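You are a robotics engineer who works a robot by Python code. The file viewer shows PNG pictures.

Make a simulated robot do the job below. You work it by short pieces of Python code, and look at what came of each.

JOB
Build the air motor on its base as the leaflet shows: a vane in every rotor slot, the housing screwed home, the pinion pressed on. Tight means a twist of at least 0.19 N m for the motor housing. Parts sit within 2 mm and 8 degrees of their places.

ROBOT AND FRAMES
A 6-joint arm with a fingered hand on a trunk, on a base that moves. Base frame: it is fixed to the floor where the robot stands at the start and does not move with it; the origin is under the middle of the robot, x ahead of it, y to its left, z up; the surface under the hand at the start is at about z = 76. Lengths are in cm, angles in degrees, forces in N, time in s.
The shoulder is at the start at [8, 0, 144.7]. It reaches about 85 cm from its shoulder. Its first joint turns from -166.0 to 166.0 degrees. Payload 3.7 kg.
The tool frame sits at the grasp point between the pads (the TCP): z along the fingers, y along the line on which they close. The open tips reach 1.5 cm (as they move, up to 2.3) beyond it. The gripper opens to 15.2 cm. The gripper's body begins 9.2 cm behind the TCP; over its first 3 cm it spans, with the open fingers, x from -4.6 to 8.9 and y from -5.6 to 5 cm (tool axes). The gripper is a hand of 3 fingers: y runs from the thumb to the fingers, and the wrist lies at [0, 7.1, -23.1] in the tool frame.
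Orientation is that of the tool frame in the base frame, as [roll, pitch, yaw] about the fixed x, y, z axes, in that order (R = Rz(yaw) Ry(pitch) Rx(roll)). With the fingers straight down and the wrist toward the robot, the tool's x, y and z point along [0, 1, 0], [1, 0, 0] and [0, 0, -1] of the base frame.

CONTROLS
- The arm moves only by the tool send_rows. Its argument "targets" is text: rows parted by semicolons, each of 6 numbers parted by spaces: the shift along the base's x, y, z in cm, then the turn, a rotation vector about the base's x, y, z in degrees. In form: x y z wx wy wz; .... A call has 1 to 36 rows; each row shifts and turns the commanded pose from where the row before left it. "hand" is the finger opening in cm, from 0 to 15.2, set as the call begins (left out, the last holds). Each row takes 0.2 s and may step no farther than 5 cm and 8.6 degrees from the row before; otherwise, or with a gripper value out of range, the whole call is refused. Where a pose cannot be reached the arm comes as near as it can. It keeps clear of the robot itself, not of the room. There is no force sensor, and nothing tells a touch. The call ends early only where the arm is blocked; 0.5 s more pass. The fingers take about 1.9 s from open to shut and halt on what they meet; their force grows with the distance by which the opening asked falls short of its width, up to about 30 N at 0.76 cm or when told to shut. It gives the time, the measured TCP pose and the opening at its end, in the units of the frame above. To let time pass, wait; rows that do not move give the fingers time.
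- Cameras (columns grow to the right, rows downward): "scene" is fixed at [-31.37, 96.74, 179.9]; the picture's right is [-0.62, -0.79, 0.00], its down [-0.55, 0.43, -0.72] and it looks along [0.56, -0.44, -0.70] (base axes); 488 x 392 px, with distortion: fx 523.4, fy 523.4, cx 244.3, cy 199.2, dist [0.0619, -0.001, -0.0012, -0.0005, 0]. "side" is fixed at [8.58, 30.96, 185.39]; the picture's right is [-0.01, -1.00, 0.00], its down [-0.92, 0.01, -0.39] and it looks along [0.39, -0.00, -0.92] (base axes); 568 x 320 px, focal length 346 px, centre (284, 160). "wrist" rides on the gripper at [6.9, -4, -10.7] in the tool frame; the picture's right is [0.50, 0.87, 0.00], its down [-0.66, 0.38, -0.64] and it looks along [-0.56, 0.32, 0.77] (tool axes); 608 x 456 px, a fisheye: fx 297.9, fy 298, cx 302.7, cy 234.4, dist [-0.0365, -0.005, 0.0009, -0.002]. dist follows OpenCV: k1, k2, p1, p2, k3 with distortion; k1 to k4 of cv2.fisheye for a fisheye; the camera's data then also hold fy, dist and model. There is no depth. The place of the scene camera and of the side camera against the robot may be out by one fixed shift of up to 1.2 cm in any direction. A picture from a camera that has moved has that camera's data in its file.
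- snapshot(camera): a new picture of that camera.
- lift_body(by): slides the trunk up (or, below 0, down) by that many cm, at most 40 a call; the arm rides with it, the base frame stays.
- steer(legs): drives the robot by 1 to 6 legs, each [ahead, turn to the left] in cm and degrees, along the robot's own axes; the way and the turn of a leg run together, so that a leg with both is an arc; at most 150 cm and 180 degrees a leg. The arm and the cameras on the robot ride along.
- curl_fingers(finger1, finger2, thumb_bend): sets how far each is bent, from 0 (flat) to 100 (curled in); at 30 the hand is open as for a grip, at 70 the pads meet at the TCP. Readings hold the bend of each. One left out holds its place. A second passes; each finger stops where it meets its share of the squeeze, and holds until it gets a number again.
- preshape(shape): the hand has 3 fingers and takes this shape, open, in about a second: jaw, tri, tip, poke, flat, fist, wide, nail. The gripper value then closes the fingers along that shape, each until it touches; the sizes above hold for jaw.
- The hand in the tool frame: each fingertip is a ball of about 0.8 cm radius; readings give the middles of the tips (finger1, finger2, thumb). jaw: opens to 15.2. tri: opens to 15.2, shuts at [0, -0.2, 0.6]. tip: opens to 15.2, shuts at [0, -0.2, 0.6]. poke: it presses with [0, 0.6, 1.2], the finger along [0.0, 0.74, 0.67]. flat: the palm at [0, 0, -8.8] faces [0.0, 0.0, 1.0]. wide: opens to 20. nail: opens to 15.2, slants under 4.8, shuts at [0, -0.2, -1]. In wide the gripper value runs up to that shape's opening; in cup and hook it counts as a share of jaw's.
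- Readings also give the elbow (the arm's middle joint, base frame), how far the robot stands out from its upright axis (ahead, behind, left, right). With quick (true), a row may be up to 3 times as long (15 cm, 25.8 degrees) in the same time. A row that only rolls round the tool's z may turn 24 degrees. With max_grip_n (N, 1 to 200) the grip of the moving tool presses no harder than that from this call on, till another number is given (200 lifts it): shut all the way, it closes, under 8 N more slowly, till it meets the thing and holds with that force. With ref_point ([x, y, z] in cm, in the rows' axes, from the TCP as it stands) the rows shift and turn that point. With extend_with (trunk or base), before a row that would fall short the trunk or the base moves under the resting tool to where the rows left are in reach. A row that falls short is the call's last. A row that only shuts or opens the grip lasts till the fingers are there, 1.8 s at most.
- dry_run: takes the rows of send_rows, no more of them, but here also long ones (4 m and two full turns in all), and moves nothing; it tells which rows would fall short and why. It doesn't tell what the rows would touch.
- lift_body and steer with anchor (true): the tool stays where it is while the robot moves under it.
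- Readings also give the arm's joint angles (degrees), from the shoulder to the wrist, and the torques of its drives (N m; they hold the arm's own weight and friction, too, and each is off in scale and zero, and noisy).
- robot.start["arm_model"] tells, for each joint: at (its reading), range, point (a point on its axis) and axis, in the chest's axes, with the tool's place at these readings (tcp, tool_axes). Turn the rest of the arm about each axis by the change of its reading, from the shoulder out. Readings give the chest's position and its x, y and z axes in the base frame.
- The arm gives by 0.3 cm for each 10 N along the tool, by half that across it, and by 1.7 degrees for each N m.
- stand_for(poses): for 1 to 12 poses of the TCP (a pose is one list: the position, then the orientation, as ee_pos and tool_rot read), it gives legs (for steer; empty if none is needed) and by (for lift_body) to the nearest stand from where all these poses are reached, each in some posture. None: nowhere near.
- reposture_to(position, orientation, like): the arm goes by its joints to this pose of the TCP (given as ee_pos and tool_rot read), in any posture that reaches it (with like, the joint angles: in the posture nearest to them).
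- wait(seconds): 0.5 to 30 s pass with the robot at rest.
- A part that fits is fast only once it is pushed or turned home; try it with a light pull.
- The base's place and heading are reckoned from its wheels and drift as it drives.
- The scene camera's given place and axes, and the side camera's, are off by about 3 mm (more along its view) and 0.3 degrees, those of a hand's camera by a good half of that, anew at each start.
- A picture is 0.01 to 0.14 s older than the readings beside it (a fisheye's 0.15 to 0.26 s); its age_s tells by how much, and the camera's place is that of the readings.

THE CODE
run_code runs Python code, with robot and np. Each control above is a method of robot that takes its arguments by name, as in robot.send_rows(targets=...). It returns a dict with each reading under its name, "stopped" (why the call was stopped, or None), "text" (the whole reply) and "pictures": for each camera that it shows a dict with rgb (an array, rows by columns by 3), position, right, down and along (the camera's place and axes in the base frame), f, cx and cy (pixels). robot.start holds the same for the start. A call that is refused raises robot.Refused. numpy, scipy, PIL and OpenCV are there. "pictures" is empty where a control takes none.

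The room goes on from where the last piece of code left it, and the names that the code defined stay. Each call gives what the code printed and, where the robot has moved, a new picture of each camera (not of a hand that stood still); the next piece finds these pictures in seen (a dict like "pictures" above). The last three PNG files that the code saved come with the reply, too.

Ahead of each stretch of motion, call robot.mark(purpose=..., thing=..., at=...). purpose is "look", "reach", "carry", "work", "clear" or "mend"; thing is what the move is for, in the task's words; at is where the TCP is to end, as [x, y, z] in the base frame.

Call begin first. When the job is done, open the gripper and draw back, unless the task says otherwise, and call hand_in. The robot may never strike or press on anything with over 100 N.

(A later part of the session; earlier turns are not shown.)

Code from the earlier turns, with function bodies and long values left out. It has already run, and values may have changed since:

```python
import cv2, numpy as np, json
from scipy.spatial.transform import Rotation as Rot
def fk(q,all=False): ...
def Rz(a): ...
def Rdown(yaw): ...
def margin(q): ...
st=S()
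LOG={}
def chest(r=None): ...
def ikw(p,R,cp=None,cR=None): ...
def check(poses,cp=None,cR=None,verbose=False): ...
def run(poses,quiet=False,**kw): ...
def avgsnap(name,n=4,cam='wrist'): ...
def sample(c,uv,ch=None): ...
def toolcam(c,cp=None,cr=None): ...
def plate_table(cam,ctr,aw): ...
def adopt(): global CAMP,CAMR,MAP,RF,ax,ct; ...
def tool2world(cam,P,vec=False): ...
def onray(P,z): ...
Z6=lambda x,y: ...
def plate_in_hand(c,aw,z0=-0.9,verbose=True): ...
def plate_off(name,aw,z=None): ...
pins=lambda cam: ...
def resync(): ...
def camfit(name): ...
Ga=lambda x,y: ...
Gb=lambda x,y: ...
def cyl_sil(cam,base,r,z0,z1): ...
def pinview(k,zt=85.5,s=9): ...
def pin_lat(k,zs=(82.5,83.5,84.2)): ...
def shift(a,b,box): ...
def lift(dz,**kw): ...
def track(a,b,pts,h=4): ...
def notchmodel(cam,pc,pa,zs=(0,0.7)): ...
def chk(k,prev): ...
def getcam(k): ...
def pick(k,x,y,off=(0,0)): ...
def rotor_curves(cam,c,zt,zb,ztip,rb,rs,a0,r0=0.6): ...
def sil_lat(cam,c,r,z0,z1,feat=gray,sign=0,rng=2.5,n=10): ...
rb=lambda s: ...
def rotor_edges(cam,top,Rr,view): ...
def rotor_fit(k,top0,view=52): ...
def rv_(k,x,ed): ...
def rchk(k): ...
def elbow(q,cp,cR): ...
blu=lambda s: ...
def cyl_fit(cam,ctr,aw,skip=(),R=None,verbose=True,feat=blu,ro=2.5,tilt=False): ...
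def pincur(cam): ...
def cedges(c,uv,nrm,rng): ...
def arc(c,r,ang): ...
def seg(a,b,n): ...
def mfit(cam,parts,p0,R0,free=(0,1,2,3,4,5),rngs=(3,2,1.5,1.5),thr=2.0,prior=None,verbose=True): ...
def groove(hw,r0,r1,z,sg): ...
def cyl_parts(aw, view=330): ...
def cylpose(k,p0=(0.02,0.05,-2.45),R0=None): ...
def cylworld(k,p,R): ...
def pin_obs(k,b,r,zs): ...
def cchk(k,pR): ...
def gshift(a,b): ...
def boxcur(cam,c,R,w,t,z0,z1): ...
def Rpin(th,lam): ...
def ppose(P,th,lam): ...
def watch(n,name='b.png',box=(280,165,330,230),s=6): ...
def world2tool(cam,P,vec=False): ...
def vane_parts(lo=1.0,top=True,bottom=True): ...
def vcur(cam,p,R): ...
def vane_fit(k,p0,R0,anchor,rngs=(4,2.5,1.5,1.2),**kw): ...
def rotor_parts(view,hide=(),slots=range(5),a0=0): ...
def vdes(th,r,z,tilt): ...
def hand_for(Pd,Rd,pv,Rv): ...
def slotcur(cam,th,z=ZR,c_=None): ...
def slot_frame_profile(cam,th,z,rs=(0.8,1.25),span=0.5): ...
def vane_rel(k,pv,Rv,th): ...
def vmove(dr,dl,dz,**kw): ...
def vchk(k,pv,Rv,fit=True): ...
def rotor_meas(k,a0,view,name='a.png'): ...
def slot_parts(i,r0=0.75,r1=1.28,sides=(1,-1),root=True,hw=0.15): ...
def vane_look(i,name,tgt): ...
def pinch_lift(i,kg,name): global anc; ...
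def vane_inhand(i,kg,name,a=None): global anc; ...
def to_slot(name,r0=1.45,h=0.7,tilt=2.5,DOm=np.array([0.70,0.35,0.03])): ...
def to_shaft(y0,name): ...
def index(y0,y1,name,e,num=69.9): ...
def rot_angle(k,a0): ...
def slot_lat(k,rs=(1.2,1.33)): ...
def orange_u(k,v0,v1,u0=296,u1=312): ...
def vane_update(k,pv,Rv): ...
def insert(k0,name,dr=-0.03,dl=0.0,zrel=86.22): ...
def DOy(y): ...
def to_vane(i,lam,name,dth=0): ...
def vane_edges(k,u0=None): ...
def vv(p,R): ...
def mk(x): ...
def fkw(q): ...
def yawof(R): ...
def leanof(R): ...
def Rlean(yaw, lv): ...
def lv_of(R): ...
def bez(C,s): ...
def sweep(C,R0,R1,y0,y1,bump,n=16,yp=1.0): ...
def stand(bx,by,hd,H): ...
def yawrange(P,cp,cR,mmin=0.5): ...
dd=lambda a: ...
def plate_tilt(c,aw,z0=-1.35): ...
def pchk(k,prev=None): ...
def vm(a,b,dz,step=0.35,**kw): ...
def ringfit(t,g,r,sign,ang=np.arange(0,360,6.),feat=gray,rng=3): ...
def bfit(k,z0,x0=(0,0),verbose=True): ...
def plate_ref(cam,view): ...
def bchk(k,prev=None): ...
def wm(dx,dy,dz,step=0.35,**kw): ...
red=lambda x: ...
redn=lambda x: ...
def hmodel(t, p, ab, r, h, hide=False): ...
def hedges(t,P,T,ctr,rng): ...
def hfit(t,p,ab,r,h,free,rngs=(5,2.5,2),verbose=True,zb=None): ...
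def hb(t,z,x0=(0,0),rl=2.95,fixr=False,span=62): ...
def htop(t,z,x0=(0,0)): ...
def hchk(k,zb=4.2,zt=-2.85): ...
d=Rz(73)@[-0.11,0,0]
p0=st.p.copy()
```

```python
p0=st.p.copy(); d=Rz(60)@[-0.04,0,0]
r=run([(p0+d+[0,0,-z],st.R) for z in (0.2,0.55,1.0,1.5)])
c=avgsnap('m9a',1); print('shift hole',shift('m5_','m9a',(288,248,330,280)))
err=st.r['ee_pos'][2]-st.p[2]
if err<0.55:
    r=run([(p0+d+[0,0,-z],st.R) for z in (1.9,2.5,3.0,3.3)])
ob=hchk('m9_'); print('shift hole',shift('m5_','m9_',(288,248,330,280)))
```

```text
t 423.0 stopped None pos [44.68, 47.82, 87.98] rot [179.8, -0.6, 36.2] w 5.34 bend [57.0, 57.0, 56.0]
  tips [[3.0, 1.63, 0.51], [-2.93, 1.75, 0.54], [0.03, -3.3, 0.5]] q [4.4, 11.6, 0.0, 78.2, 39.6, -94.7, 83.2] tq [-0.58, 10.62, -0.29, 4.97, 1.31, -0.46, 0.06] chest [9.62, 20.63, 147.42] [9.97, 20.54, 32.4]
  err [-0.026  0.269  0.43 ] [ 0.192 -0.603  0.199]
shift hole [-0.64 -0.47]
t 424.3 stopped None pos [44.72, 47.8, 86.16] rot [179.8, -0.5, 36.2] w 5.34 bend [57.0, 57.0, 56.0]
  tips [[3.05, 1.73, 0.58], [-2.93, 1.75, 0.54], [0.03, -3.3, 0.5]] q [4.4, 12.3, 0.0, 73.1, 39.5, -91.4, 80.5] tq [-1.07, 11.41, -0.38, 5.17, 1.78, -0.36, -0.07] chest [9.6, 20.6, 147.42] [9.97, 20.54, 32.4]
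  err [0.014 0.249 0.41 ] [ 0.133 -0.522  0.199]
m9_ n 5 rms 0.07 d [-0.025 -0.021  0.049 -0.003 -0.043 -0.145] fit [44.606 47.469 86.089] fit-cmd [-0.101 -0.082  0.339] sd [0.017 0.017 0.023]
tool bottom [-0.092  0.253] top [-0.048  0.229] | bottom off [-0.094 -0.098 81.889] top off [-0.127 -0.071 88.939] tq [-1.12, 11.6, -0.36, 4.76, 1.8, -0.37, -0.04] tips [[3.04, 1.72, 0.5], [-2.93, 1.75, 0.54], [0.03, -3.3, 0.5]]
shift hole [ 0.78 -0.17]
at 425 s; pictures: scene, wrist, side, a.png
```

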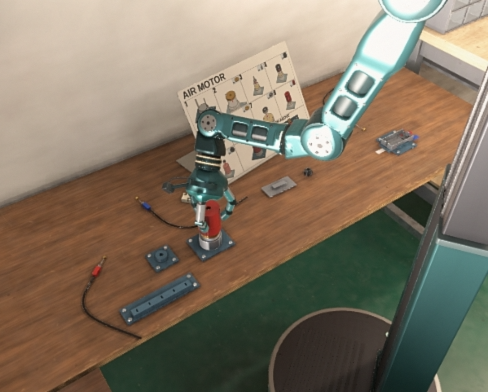

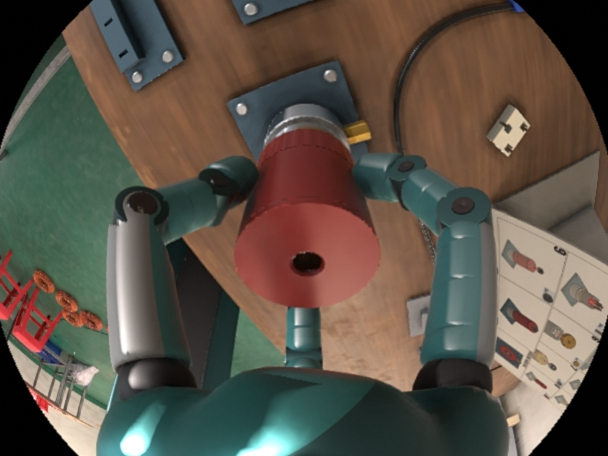

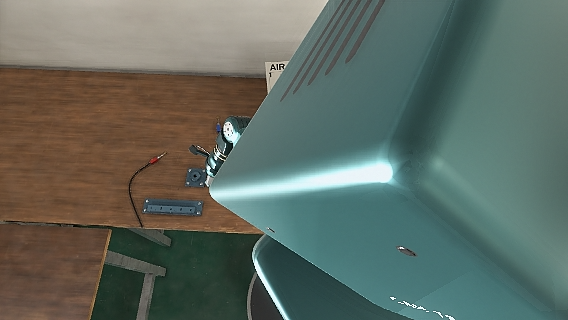

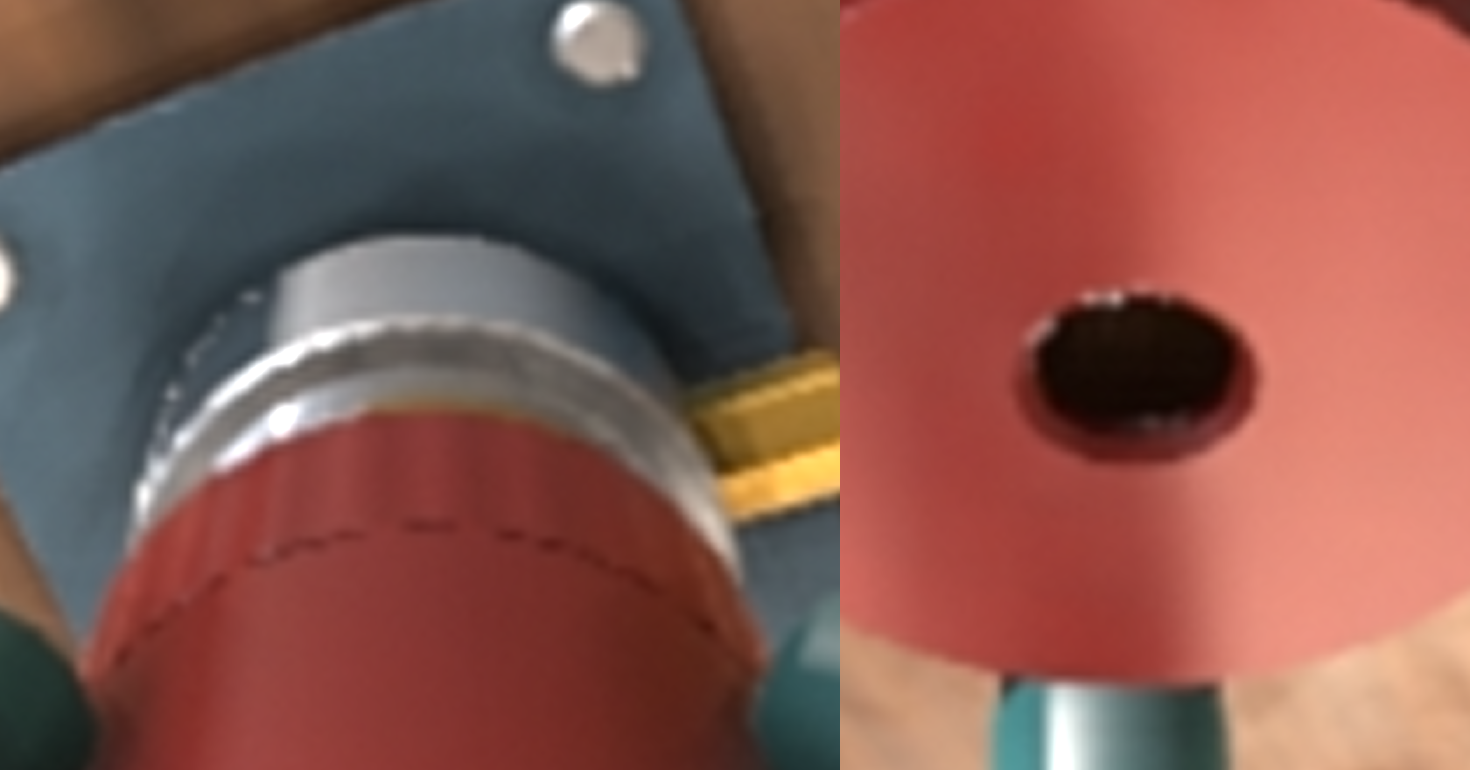

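```python
p0=st.p.copy(); d=np.array([0.09,0.03,0])
r=run([(p0+d+[0,0,-z],st.R) for z in (0.15,0.45,0.75,1.0)])
ob=hchk('m10_')
```

```text
t 426.1 stopped None pos [44.63, 47.78, 85.05] rot [180.0, -0.4, 36.3] w 5.34 bend [57.0, 57.0, 56.0]
  tips [[3.04, 1.72, 0.5], [-2.93, 1.75, 0.54], [0.03, -3.3, 0.5]] q [4.6, 13.0, 0.0, 69.5, 39.5, -89.3, 78.5] tq [0.23, 12.52, -0.29, 5.28, 1.01, -0.23, -0.08] chest [9.58, 20.64, 147.42] [9.97, 20.54, 32.4]
  err [-0.166  0.199  0.3  ] [ 0.236 -0.323  0.3  ]
m10_ n 4 rms 0.08 d [ 0.056 -0.065 -0.07  -0.007 -0.049 -0.2  ] fit [44.692 47.44  84.929] fit-cmd [-0.104 -0.141  0.179] sd [0.016 0.016 0.024]
tool bottom [-0.096  0.207] top [-0.15   0.273] | bottom off [-0.045 -0.09  80.729] top off [-0.093 -0.197 87.779] tq [0.11, 12.52, -0.38, 5.04, 0.95, -0.12, -0.1] tips [[3.04, 1.72, 0.5], [-2.93, 1.75, 0.54], [0.03, -3.3, 0.5]]
at 427 s; pictures: scene, wrist, side, a.png
```

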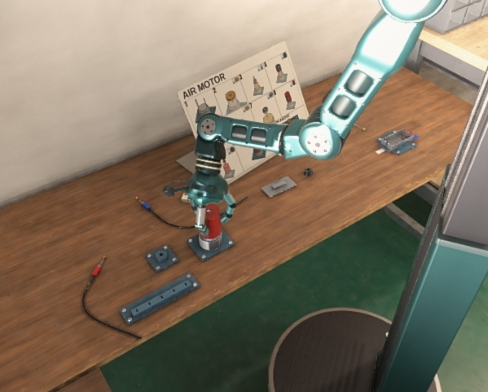

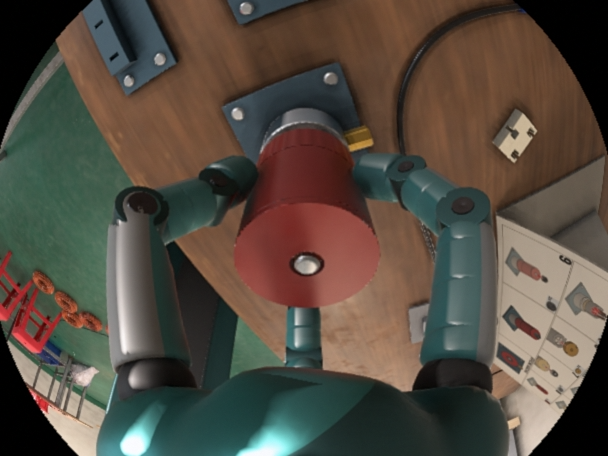

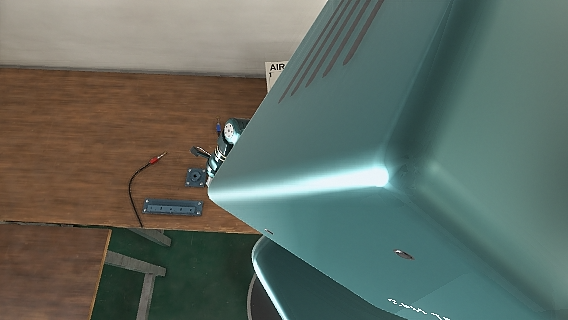

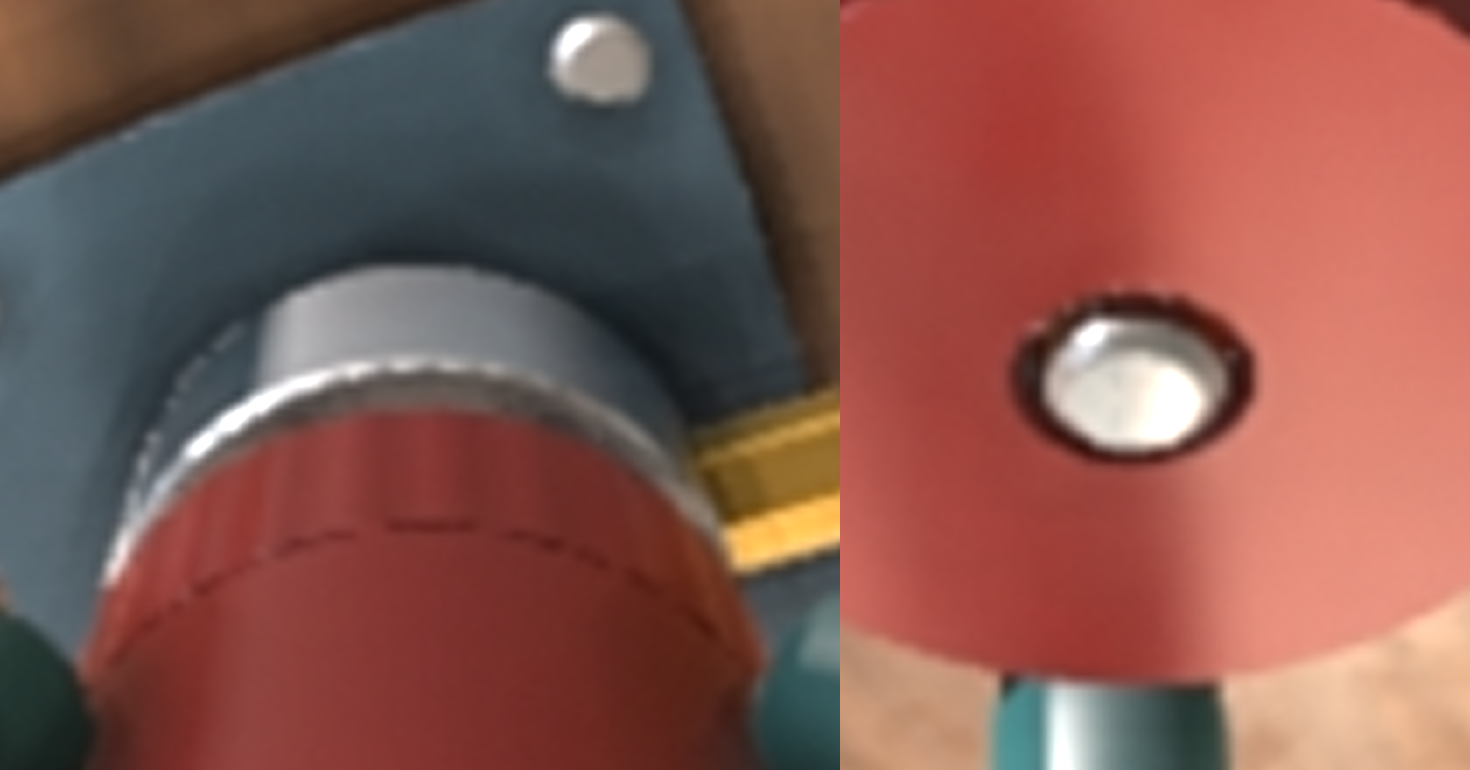

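```python
def tq(n=6):
    T=[robot.snapshot(camera='wrist')['joint torques'] for _ in range(n)]; return np.round(np.mean(T,0),2)
try: T0=tq(); print(T0)
except Exception as ex: print(ex)
p0=st.p.copy()
r=run([(p0+[0.02,0.02,-z],st.R) for z in (0.2,0.4)])
ob=hchk('m11_',zt=-3.05); print(tq())
```

```text
'joint torques'
t 427.5 stopped None pos [44.79, 47.78, 84.68] rot [180.0, -0.3, 36.0] w 5.34 bend [57.0, 57.0, 56.0]
  tips [[3.04, 1.72, 0.5], [-2.93, 1.75, 0.54], [0.03, -3.3, 0.5]] q [4.6, 13.4, 0.0, 68.4, 39.5, -88.8, 78.1] tq [-0.17, 14.08, -0.37, 5.44, 1.41, 0.2, -0.33] chest [9.55, 20.6, 147.42] [9.97, 20.54, 32.4]
  err [-0.026  0.179  0.33 ] [ 0.176 -0.243 -0.   ]
m11_ n 5 rms 0.17 d [-0.021 -0.088  0.026 -0.005 -0.088 -0.053] fit [44.714 47.463 84.673] fit-cmd [-0.103 -0.138  0.323] sd [0.016 0.015 0.022]
tool bottom [-0.1    0.176] top [-0.058  0.292] | bottom off [-0.04  -0.049 80.473] top off [ 0.009 -0.132 87.723] tq [-0.38, 14.35, -0.16, 5.52, 1.45, 0.33, -0.37] tips [[3.04, 1.72, 0.5], [-2.93, 1.75, 0.54], [0.03, -3.3, 0.5]]
Traceback (most recent call last):
  File "code259", line 7, in <module>
    ob=hchk('m11_',zt=-3.05); print(tq())
                                    ~~^^
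  File "code259", line 2, in tq
    T=[robot.snapshot(camera='wrist')['joint torques'] for _ in range(n)]; return np.round(np.mean(T,0),2)
       ~~~~~~~~~~~~~~~~~~~~~~~~~~~~~~^^^^^^^^^^^^^^^^^
KeyError: 'joint torques'
at 428 s; pictures: scene, wrist, side, a.png
```

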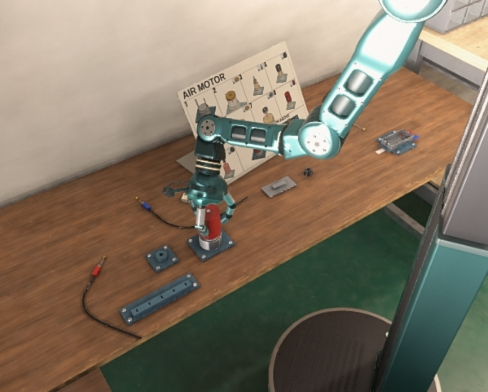

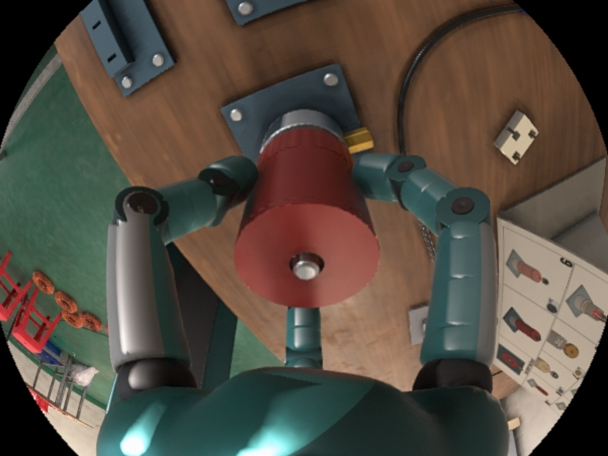

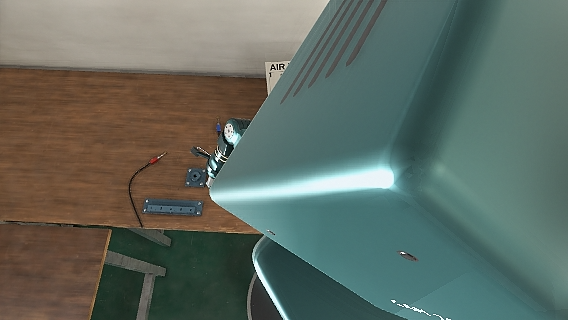

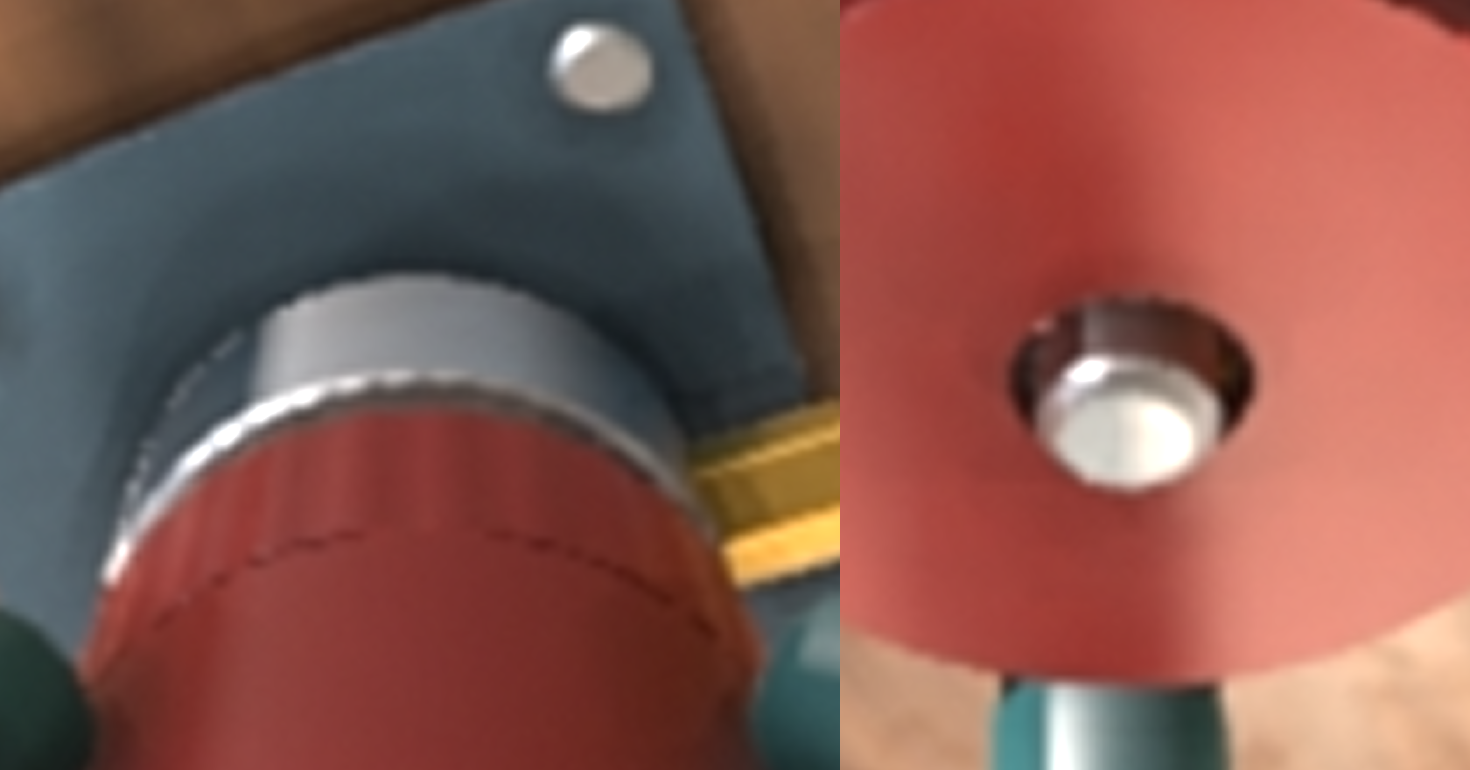

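```python
p0=st.p.copy()
r=run([(p0+[-0.02,-0.02,-z],st.R) for z in (0.18,0.35)])
ob=hchk('m12_',zt=-3.05); print(shift('m11_','m12_',(296,258,320,282)))
```

```text
t 428.9 stopped None pos [44.75, 47.72, 84.37] rot [179.9, -0.4, 36.0] w 5.32 bend [57.0, 57.0, 56.0]
  tips [[3.04, 1.72, 0.5], [-2.93, 1.75, 0.54], [0.03, -3.3, 0.5]] q [4.7, 13.5, 0.0, 67.4, 39.6, -88.1, 77.5] tq [-0.28, 15.38, -0.48, 5.08, 1.42, 0.47, -0.45] chest [9.55, 20.76, 147.43] [9.97, 20.54, 32.4]
  err [-0.046  0.139  0.37 ] [ 0.154 -0.382 -0.   ]
m12_ n 4 rms 0.14 d [ 0.06  -0.047  0.065 -0.01  -0.069 -0.136] fit [44.705 47.412 84.344] fit-cmd [-0.091 -0.169  0.344] sd [0.015 0.015 0.025]
tool bottom [-0.122  0.15 ] top [0.001 0.174] | bottom off [-0.082 -0.09  80.143] top off [-0.021 -0.054 87.394] tq [-0.53, 14.86, -0.44, 5.5, 1.38, 0.48, -0.47] tips [[3.04, 1.72, 0.5], [-2.93, 1.75, 0.54], [0.03, -3.3, 0.5]]
[0.01 5.7 ]
at 429 s; pictures: scene, wrist, side, a.png
```

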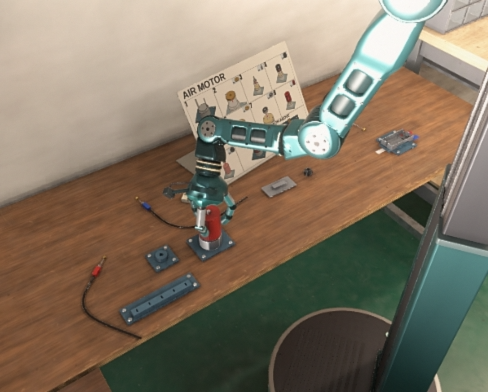

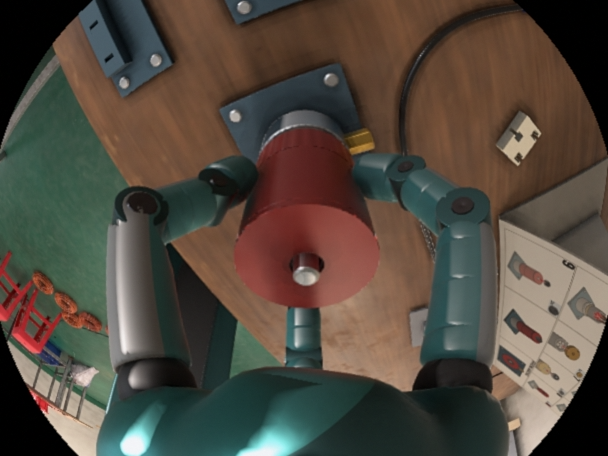

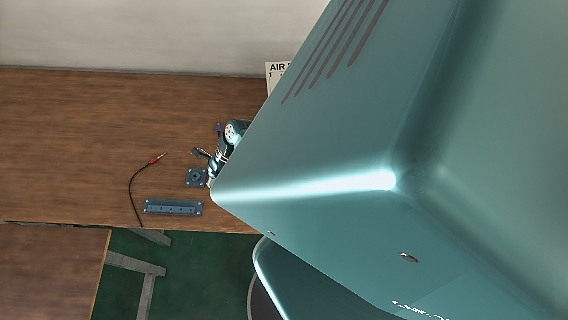

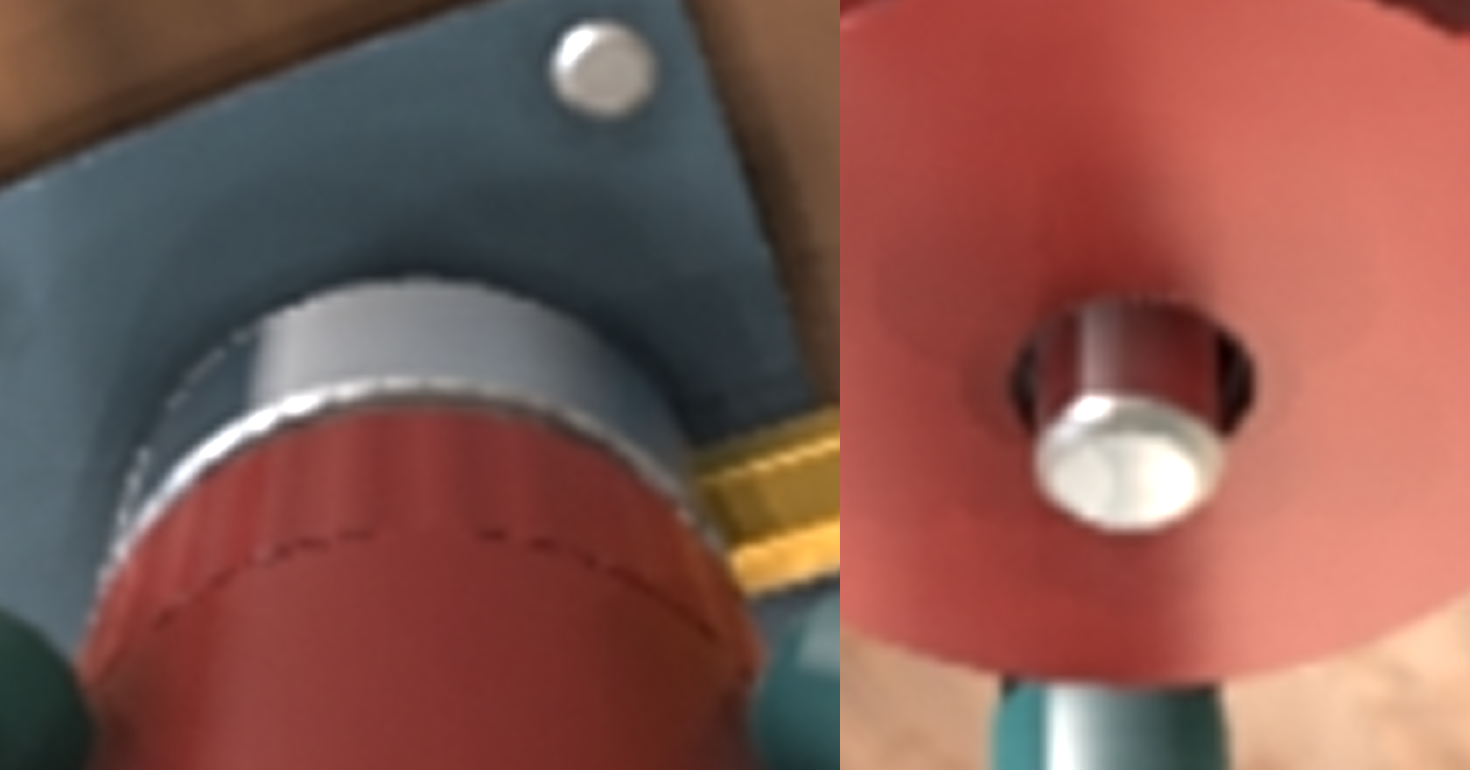

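```python
def jac(q,off=[0,0,0]):
    cp,cR=chest(); p0,R0=fk(q); P0=p0+R0@off; J=[]
    for i in (0,1,3,4,5,6):
        q2=np.array(q,float); q2[i]+=0.01; p,R=fk(q2)
        J.append(np.r_[cR@((p+R@off)-P0)/100/np.radians(0.01),cR@Rot.from_matrix(R@R0.T).as_rotvec()/np.radians(0.01)])
    return np.array(J)   # rows: joints
def wrench(q,dt,off=[0,0,0.5],cols=(0,1,2)):
    J=jac(q,off)[:,list(cols)]; d=np.array(dt)[[0,1,3,4,5,6]]; w=1/np.array([0.4,0.6,0.3,0.12,0.1,0.05])
    f=np.linalg.lstsq(J*w[:,None],d*w,rcond=None)[0]; return np.round(f,2),np.round(J@f-d,2)
base=np.array([0.1,12.7,-0.35,5.2,0.97,-0.1,-0.1])
q=st.r['joint angles']
for nm,T in (('m6',[0.3,9.26,-0.3,3.6,0.0,0.05,-0.17]),('m8',[-0.6,14.05,0,5.4,1.3,0.3,-0.32]),('m9',[-1.1,11.5,0,4.95,1.79,-0.365,-0.05]),('m11',[-0.28,14.2,0,5.48,1.43,0.27,-0.35]),('m12',[-0.4,15.1,0,5.3,1.4,0.475,-0.46])):
    print(nm,'force exerted by the arm',wrench(q,np.array(T)-base))
print(np.round(jac(q),3))
```

```text
m6 force exerted by the arm (array([ 0.99, -1.01, -8.43]), array([ 0.31,  0.68, -0.33,  0.07,  0.08,  0.06]))
m8 force exerted by the arm (array([ 0.91,  2.49, -1.11]), array([ 0.2 , -0.5 ,  0.14,  0.03,  0.02,  0.01]))
m9 force exerted by the arm (array([-2.53,  2.68, -0.32]), array([-0.14,  0.46, -0.14, -0.02, -0.02, -0.  ]))
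m11 force exerted by the arm (array([ 0.85,  2.7 , -0.57]), array([-0.19, -0.43,  0.21, -0.01,  0.05,  0.03]))
m12 force exerted by the arm (array([ 1.63,  3.39, -1.68]), array([-0.09, -1.09,  0.43,  0.01,  0.09,  0.04]))
[[ 0.228 -0.284 -0.     0.     0.    -1.   ]
 [ 0.558  0.292  0.358  0.464 -0.886 -0.   ]
 [ 0.271  0.142  0.244  0.464 -0.886 -0.   ]
 [-0.096  0.208  0.07   0.875  0.458 -0.158]
 [ 0.205  0.087 -0.014  0.268 -0.729 -0.63 ]
 [-0.076 -0.055 -0.001 -0.374  0.523 -0.765]]
at 429 s; pictures: none, as the robot has not moved
```

```python
p0=st.p.copy(); d=Rz(65)@[-0.04,0,0]
r=run([(p0+d+[0,0,-z],st.R) for z in (0.15,0.3)]); T1=np.array(r['joint torques'])
ob=hchk('m13_',zt=-3.05); print(shift('m12_','m13_',(296,263,320,289)), wrench(st.r['joint angles'],(T1+st.r['joint torques'])/2-base))
```

```text
t 430.3 stopped None pos [44.76, 47.72, 84.33] rot [179.9, -0.4, 36.0] w 5.38 bend [57.0, 57.0, 56.0]
  tips [[2.85, 1.72, 0.47], [-2.93, 1.75, 0.54], [0.03, -3.3, 0.5]] q [4.7, 13.6, 0.0, 67.0, 39.6, -88.0, 77.3] tq [-0.28, 13.15, -0.21, 4.88, 1.01, 0.78, -0.58] chest [9.47, 20.63, 147.44] [9.97, 20.54, 32.4]
  err [-0.019  0.175  0.63 ] [ 0.154 -0.382 -0.   ]
m13_ n 4 rms 0.15 d [ 0.078 -0.04   0.064 -0.016 -0.033 -0.11 ] fit [44.726 47.42  84.308] fit-cmd [-0.054 -0.125  0.608] sd [0.015 0.015 0.025]
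tool bottom [-0.129  0.174] top [-0.022  0.192] | bottom off [-0.055 -0.104 80.107] top off [-0.007 -0.076 87.358] tq [-0.33, 13.38, -0.46, 4.69, 0.98, 0.81, -0.55] tips [[2.85, 1.72, 0.47], [-2.93, 1.75, 0.54], [0.03, -3.3, 0.5]]
[-0.12  0.73] (array([ 2.72,  3.63, -6.5 ]), array([-0.  , -0.29,  0.11,  0.03,  0.09,  0.05]))
at 431 s; pictures: scene, wrist, side, a.png
```

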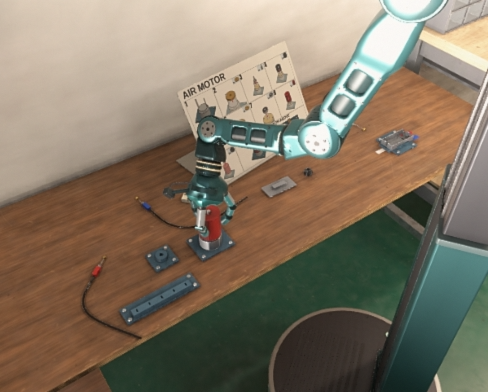

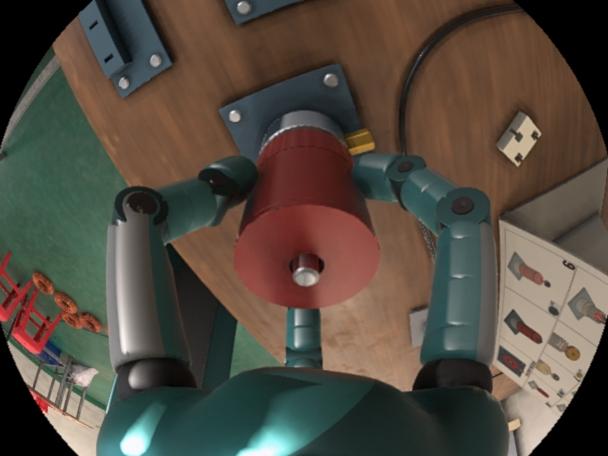

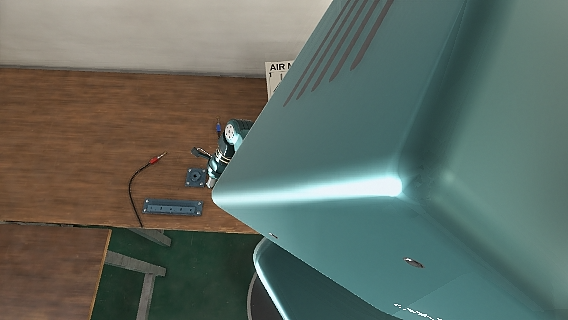

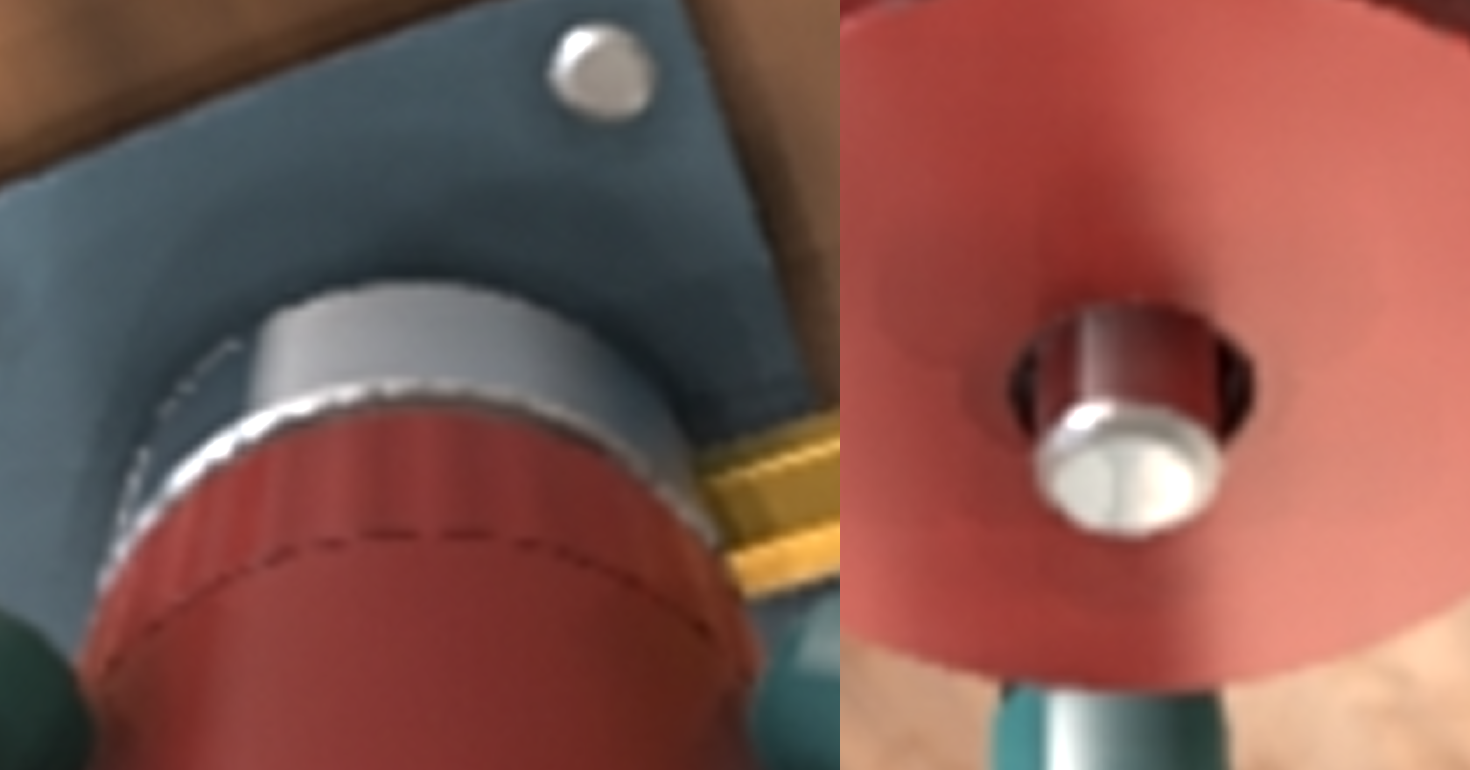

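```python
robot.mark(purpose='work',thing='motor housing',at=[44.8,47.3,84.2])
AXC=np.array([44.85,47.42,0]); CH=np.array([0.02,0.14,0])
def spin(y0,y1,z0,z1,w=11.,c=CH):
    n=int(np.ceil(abs(y1-y0)/w))+1; s=np.cumsum([0.5]+[1]*(n-2)+[0.5]); s/=s[-1]
    return [(AXC+[0,0,z0+(z1-z0)*k]-Rdown(y0+(y1-y0)*k)@c,Rdown(y0+(y1-y0)*k)) for k in s]
z0=st.p[2]
for y in (-44,-45,-46,-47,-48,-49,-50): print(y,round(check([(AXC+[0,0,z0+0.5],Rdown(y))]),1),end='; ')
ps=spin(36,-45,z0,z0-0.03,w=8.5); print(check(ps),ps[0][0]-st.p)
r=run(ps); T1=np.array(r['joint torques'])
ob=hchk('n1',zt=-3.05)
```

```text
-44 5.7; -45 4.0; -46 2.2; -47 0.5; -48 -1.3; -49 -3.0; -50 -4.8; 4.102871990631911 [-0.02  -0.017 -0.001]
t 433.5 stopped None pos [44.94, 47.8, 84.29] rot [-179.6, 0.0, -44.7] w 5.35 bend [57.0, 57.0, 56.0]
  tips [[3.0, 1.77, 0.5], [-2.93, 1.75, 0.54], [0.03, -3.3, 0.5]] q [-4.8, 0.5, 0.0, 84.0, 7.3, -44.6, 168.5] tq [-0.34, 8.55, -0.33, 4.6, -0.05, 1.24, -0.04] chest [9.43, 20.64, 147.43] [9.97, 20.54, 32.4]
  err [0.005 0.267 0.62 ] [ 0.284 -0.282  0.3  ]
n1 n 7 rms 0.23 d [ 0.038 -0.038 -0.109  0.053  0.022 -0.055] fit [44.865 47.476 84.142] fit-cmd [-0.07  -0.057  0.472] sd [0.011 0.014 0.024]
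tool bottom [-0.122  0.17 ] top [0.035 0.15 ] | bottom off [-0.128  0.14  79.941] top off [-0.038  0.012 87.191] tq [0.23, 8.79, -0.43, 4.65, 0.1, 1.13, -0.11] tips [[3.0, 1.77, 0.5], [-2.93, 1.75, 0.54], [-0.01, -3.14, 0.51]]
at 434 s; pictures: scene, wrist, side, a.png
```

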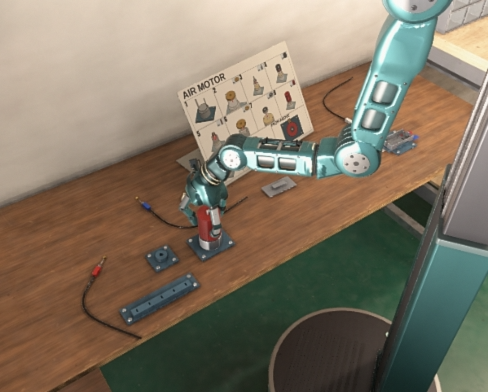

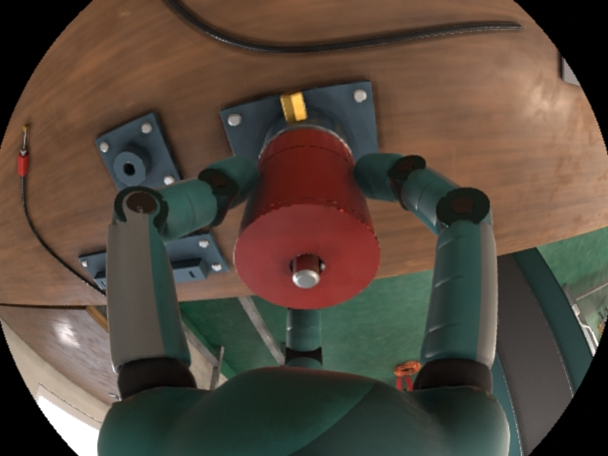

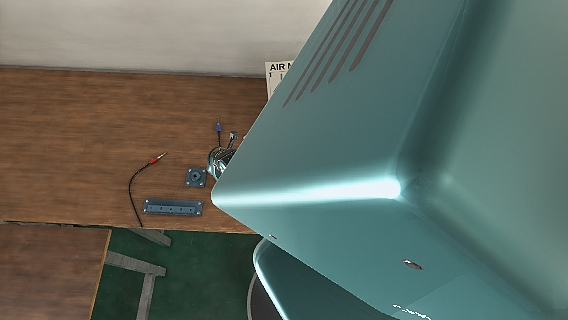

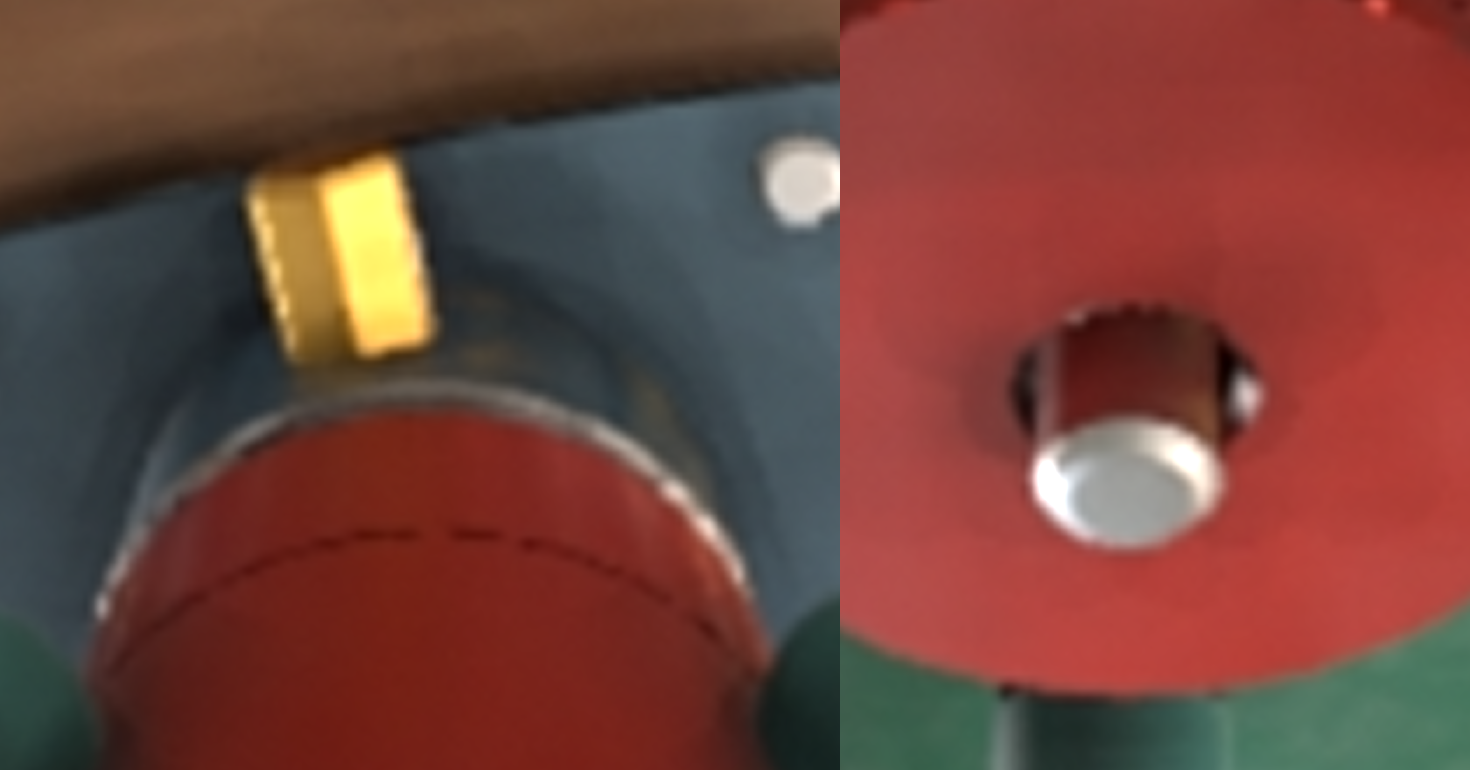

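```python
for z in (84.3,84.0,83.7,83.4):
    print(z,[(y,round(margin(ikw(AXC+[0,0,z],Rdown(y))),1)) for y in (90,110,120,128,140,160,290,296,300,302,304)], round(ikw(AXC+[0,0,z],Rdown(128))[3]))
def prot(k):
    # pixels from the near edge of the top hole to the far edge of the shaft tip
    t=toolcam(LOG[k]); im=t['f32']; v=np.arange(245,305,0.05); out=[]
    u=306.5; p=np.mean([sample(t,np.c_[np.full_like(v,u+du),v]) for du in (-1,0,1)],0)
    gch=p[:,1]; i=np.where(v>272)[0]; d=np.gradient(gch); vt=v[i[d[i].argmin()]]
    j=np.where(v<260)[0]; d=np.gradient(p[:,0]); vh=v[j[d[j].argmin()]]
    return round(vh,2),round(vt,2),round(vt-vh,2)
for k in ('m12_','m13_','n1'): print(k,prot(k))
```

```text
84.3 [(90, np.float64(7.8)), (110, np.float64(5.7)), (120, np.float64(5.3)), (128, np.float64(5.2)), (140, np.float64(5.4)), (160, np.float64(6.9)), (290, np.float64(22.5)), (296, np.float64(12.9)), (300, np.float64(6.2)), (302, np.float64(2.8)), (304, np.float64(-0.7))] 40
84.0 [(90, np.float64(8.8)), (110, np.float64(6.8)), (120, np.float64(6.5)), (128, np.float64(6.4)), (140, np.float64(6.6)), (160, np.float64(7.9)), (290, np.float64(22.8)), (296, np.float64(13.2)), (300, np.float64(6.4)), (302, np.float64(2.9)), (304, np.float64(-0.6))] 38
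83.7 [(90, np.float64(9.8)), (110, np.float64(8.0)), (120, np.float64(7.8)), (128, np.float64(7.7)), (140, np.float64(7.9)), (160, np.float64(9.0)), (290, np.float64(23.2)), (296, np.float64(13.4)), (300, np.float64(6.5)), (302, np.float64(3.0)), (304, np.float64(-0.6))] 36
83.4 [(90, np.float64(10.8)), (110, np.float64(9.3)), (120, np.float64(9.2)), (128, np.float64(9.2)), (140, np.float64(9.2)), (160, np.float64(10.1)), (290, np.float64(23.5)), (296, np.float64(13.6)), (300, np.float64(6.7)), (302, np.float64(3.1)), (304, np.float64(-0.5))] 34
m12_ (np.float64(252.5), np.float64(285.2), np.float64(32.7))
m13_ (np.float64(252.7), np.float64(286.05), np.float64(33.35))
n1 (np.float64(252.8), np.float64(287.65), np.float64(34.85))
at 434 s; pictures: none, as the robot has not moved
```

```python
zc=83.95
ps=[(st.p+[0,0,0.12],st.R)]+spin(-45,300,zc,zc,w=18)
print(len(ps),check(ps))
try:
    r=run(ps,hand=7.0)
except robot.Refused as ex:
    print('refused',ex)
else:
    T1=np.array(r['joint torques']); ob=hchk('n2',zt=-3.05); print(prot('n2'))
```

```text
22 4.12861645649582
t 438.9 stopped None pos [44.98, 47.7, 84.27] rot [180.0, 0.0, -59.7] w 7.09 bend [52.0, 52.0, 51.0]
  tips [[3.68, 2.21, 0.6], [-3.75, 2.16, 0.58], [-0.05, -4.33, 0.54]] q [-8.2, 0.5, 0.0, 84.3, -9.2, -45.6, -165.6] tq [0.63, 8.0, -0.46, 5.65, -0.08, 0.73, -0.1] chest [9.74, 20.66, 147.35] [9.97, 20.54, 32.4]
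  err [0.019 0.193 0.32 ] [0.  0.  0.3]
n2 n 3 rms 0.16 d [ 0.049  0.009 -0.033  0.063 -0.015 -0.015] fit [44.899 47.399 84.196] fit-cmd [-0.062 -0.109  0.246] sd [0.016 0.015 0.026]
tool bottom [-0.168  0.109] top [-0.148  0.281] | bottom off [-0.097  0.18  79.996] top off [-0.219  0.061 87.246] tq [0.21, 9.46, -0.14, 5.31, -0.24, 0.61, -0.06] tips [[3.68, 2.21, 0.6], [-3.75, 2.16, 0.58], [-0.05, -4.33, 0.54]]
(np.float64(254.05), np.float64(287.75), np.float64(33.7))
at 439 s; pictures: scene, wrist, side, a.png
```

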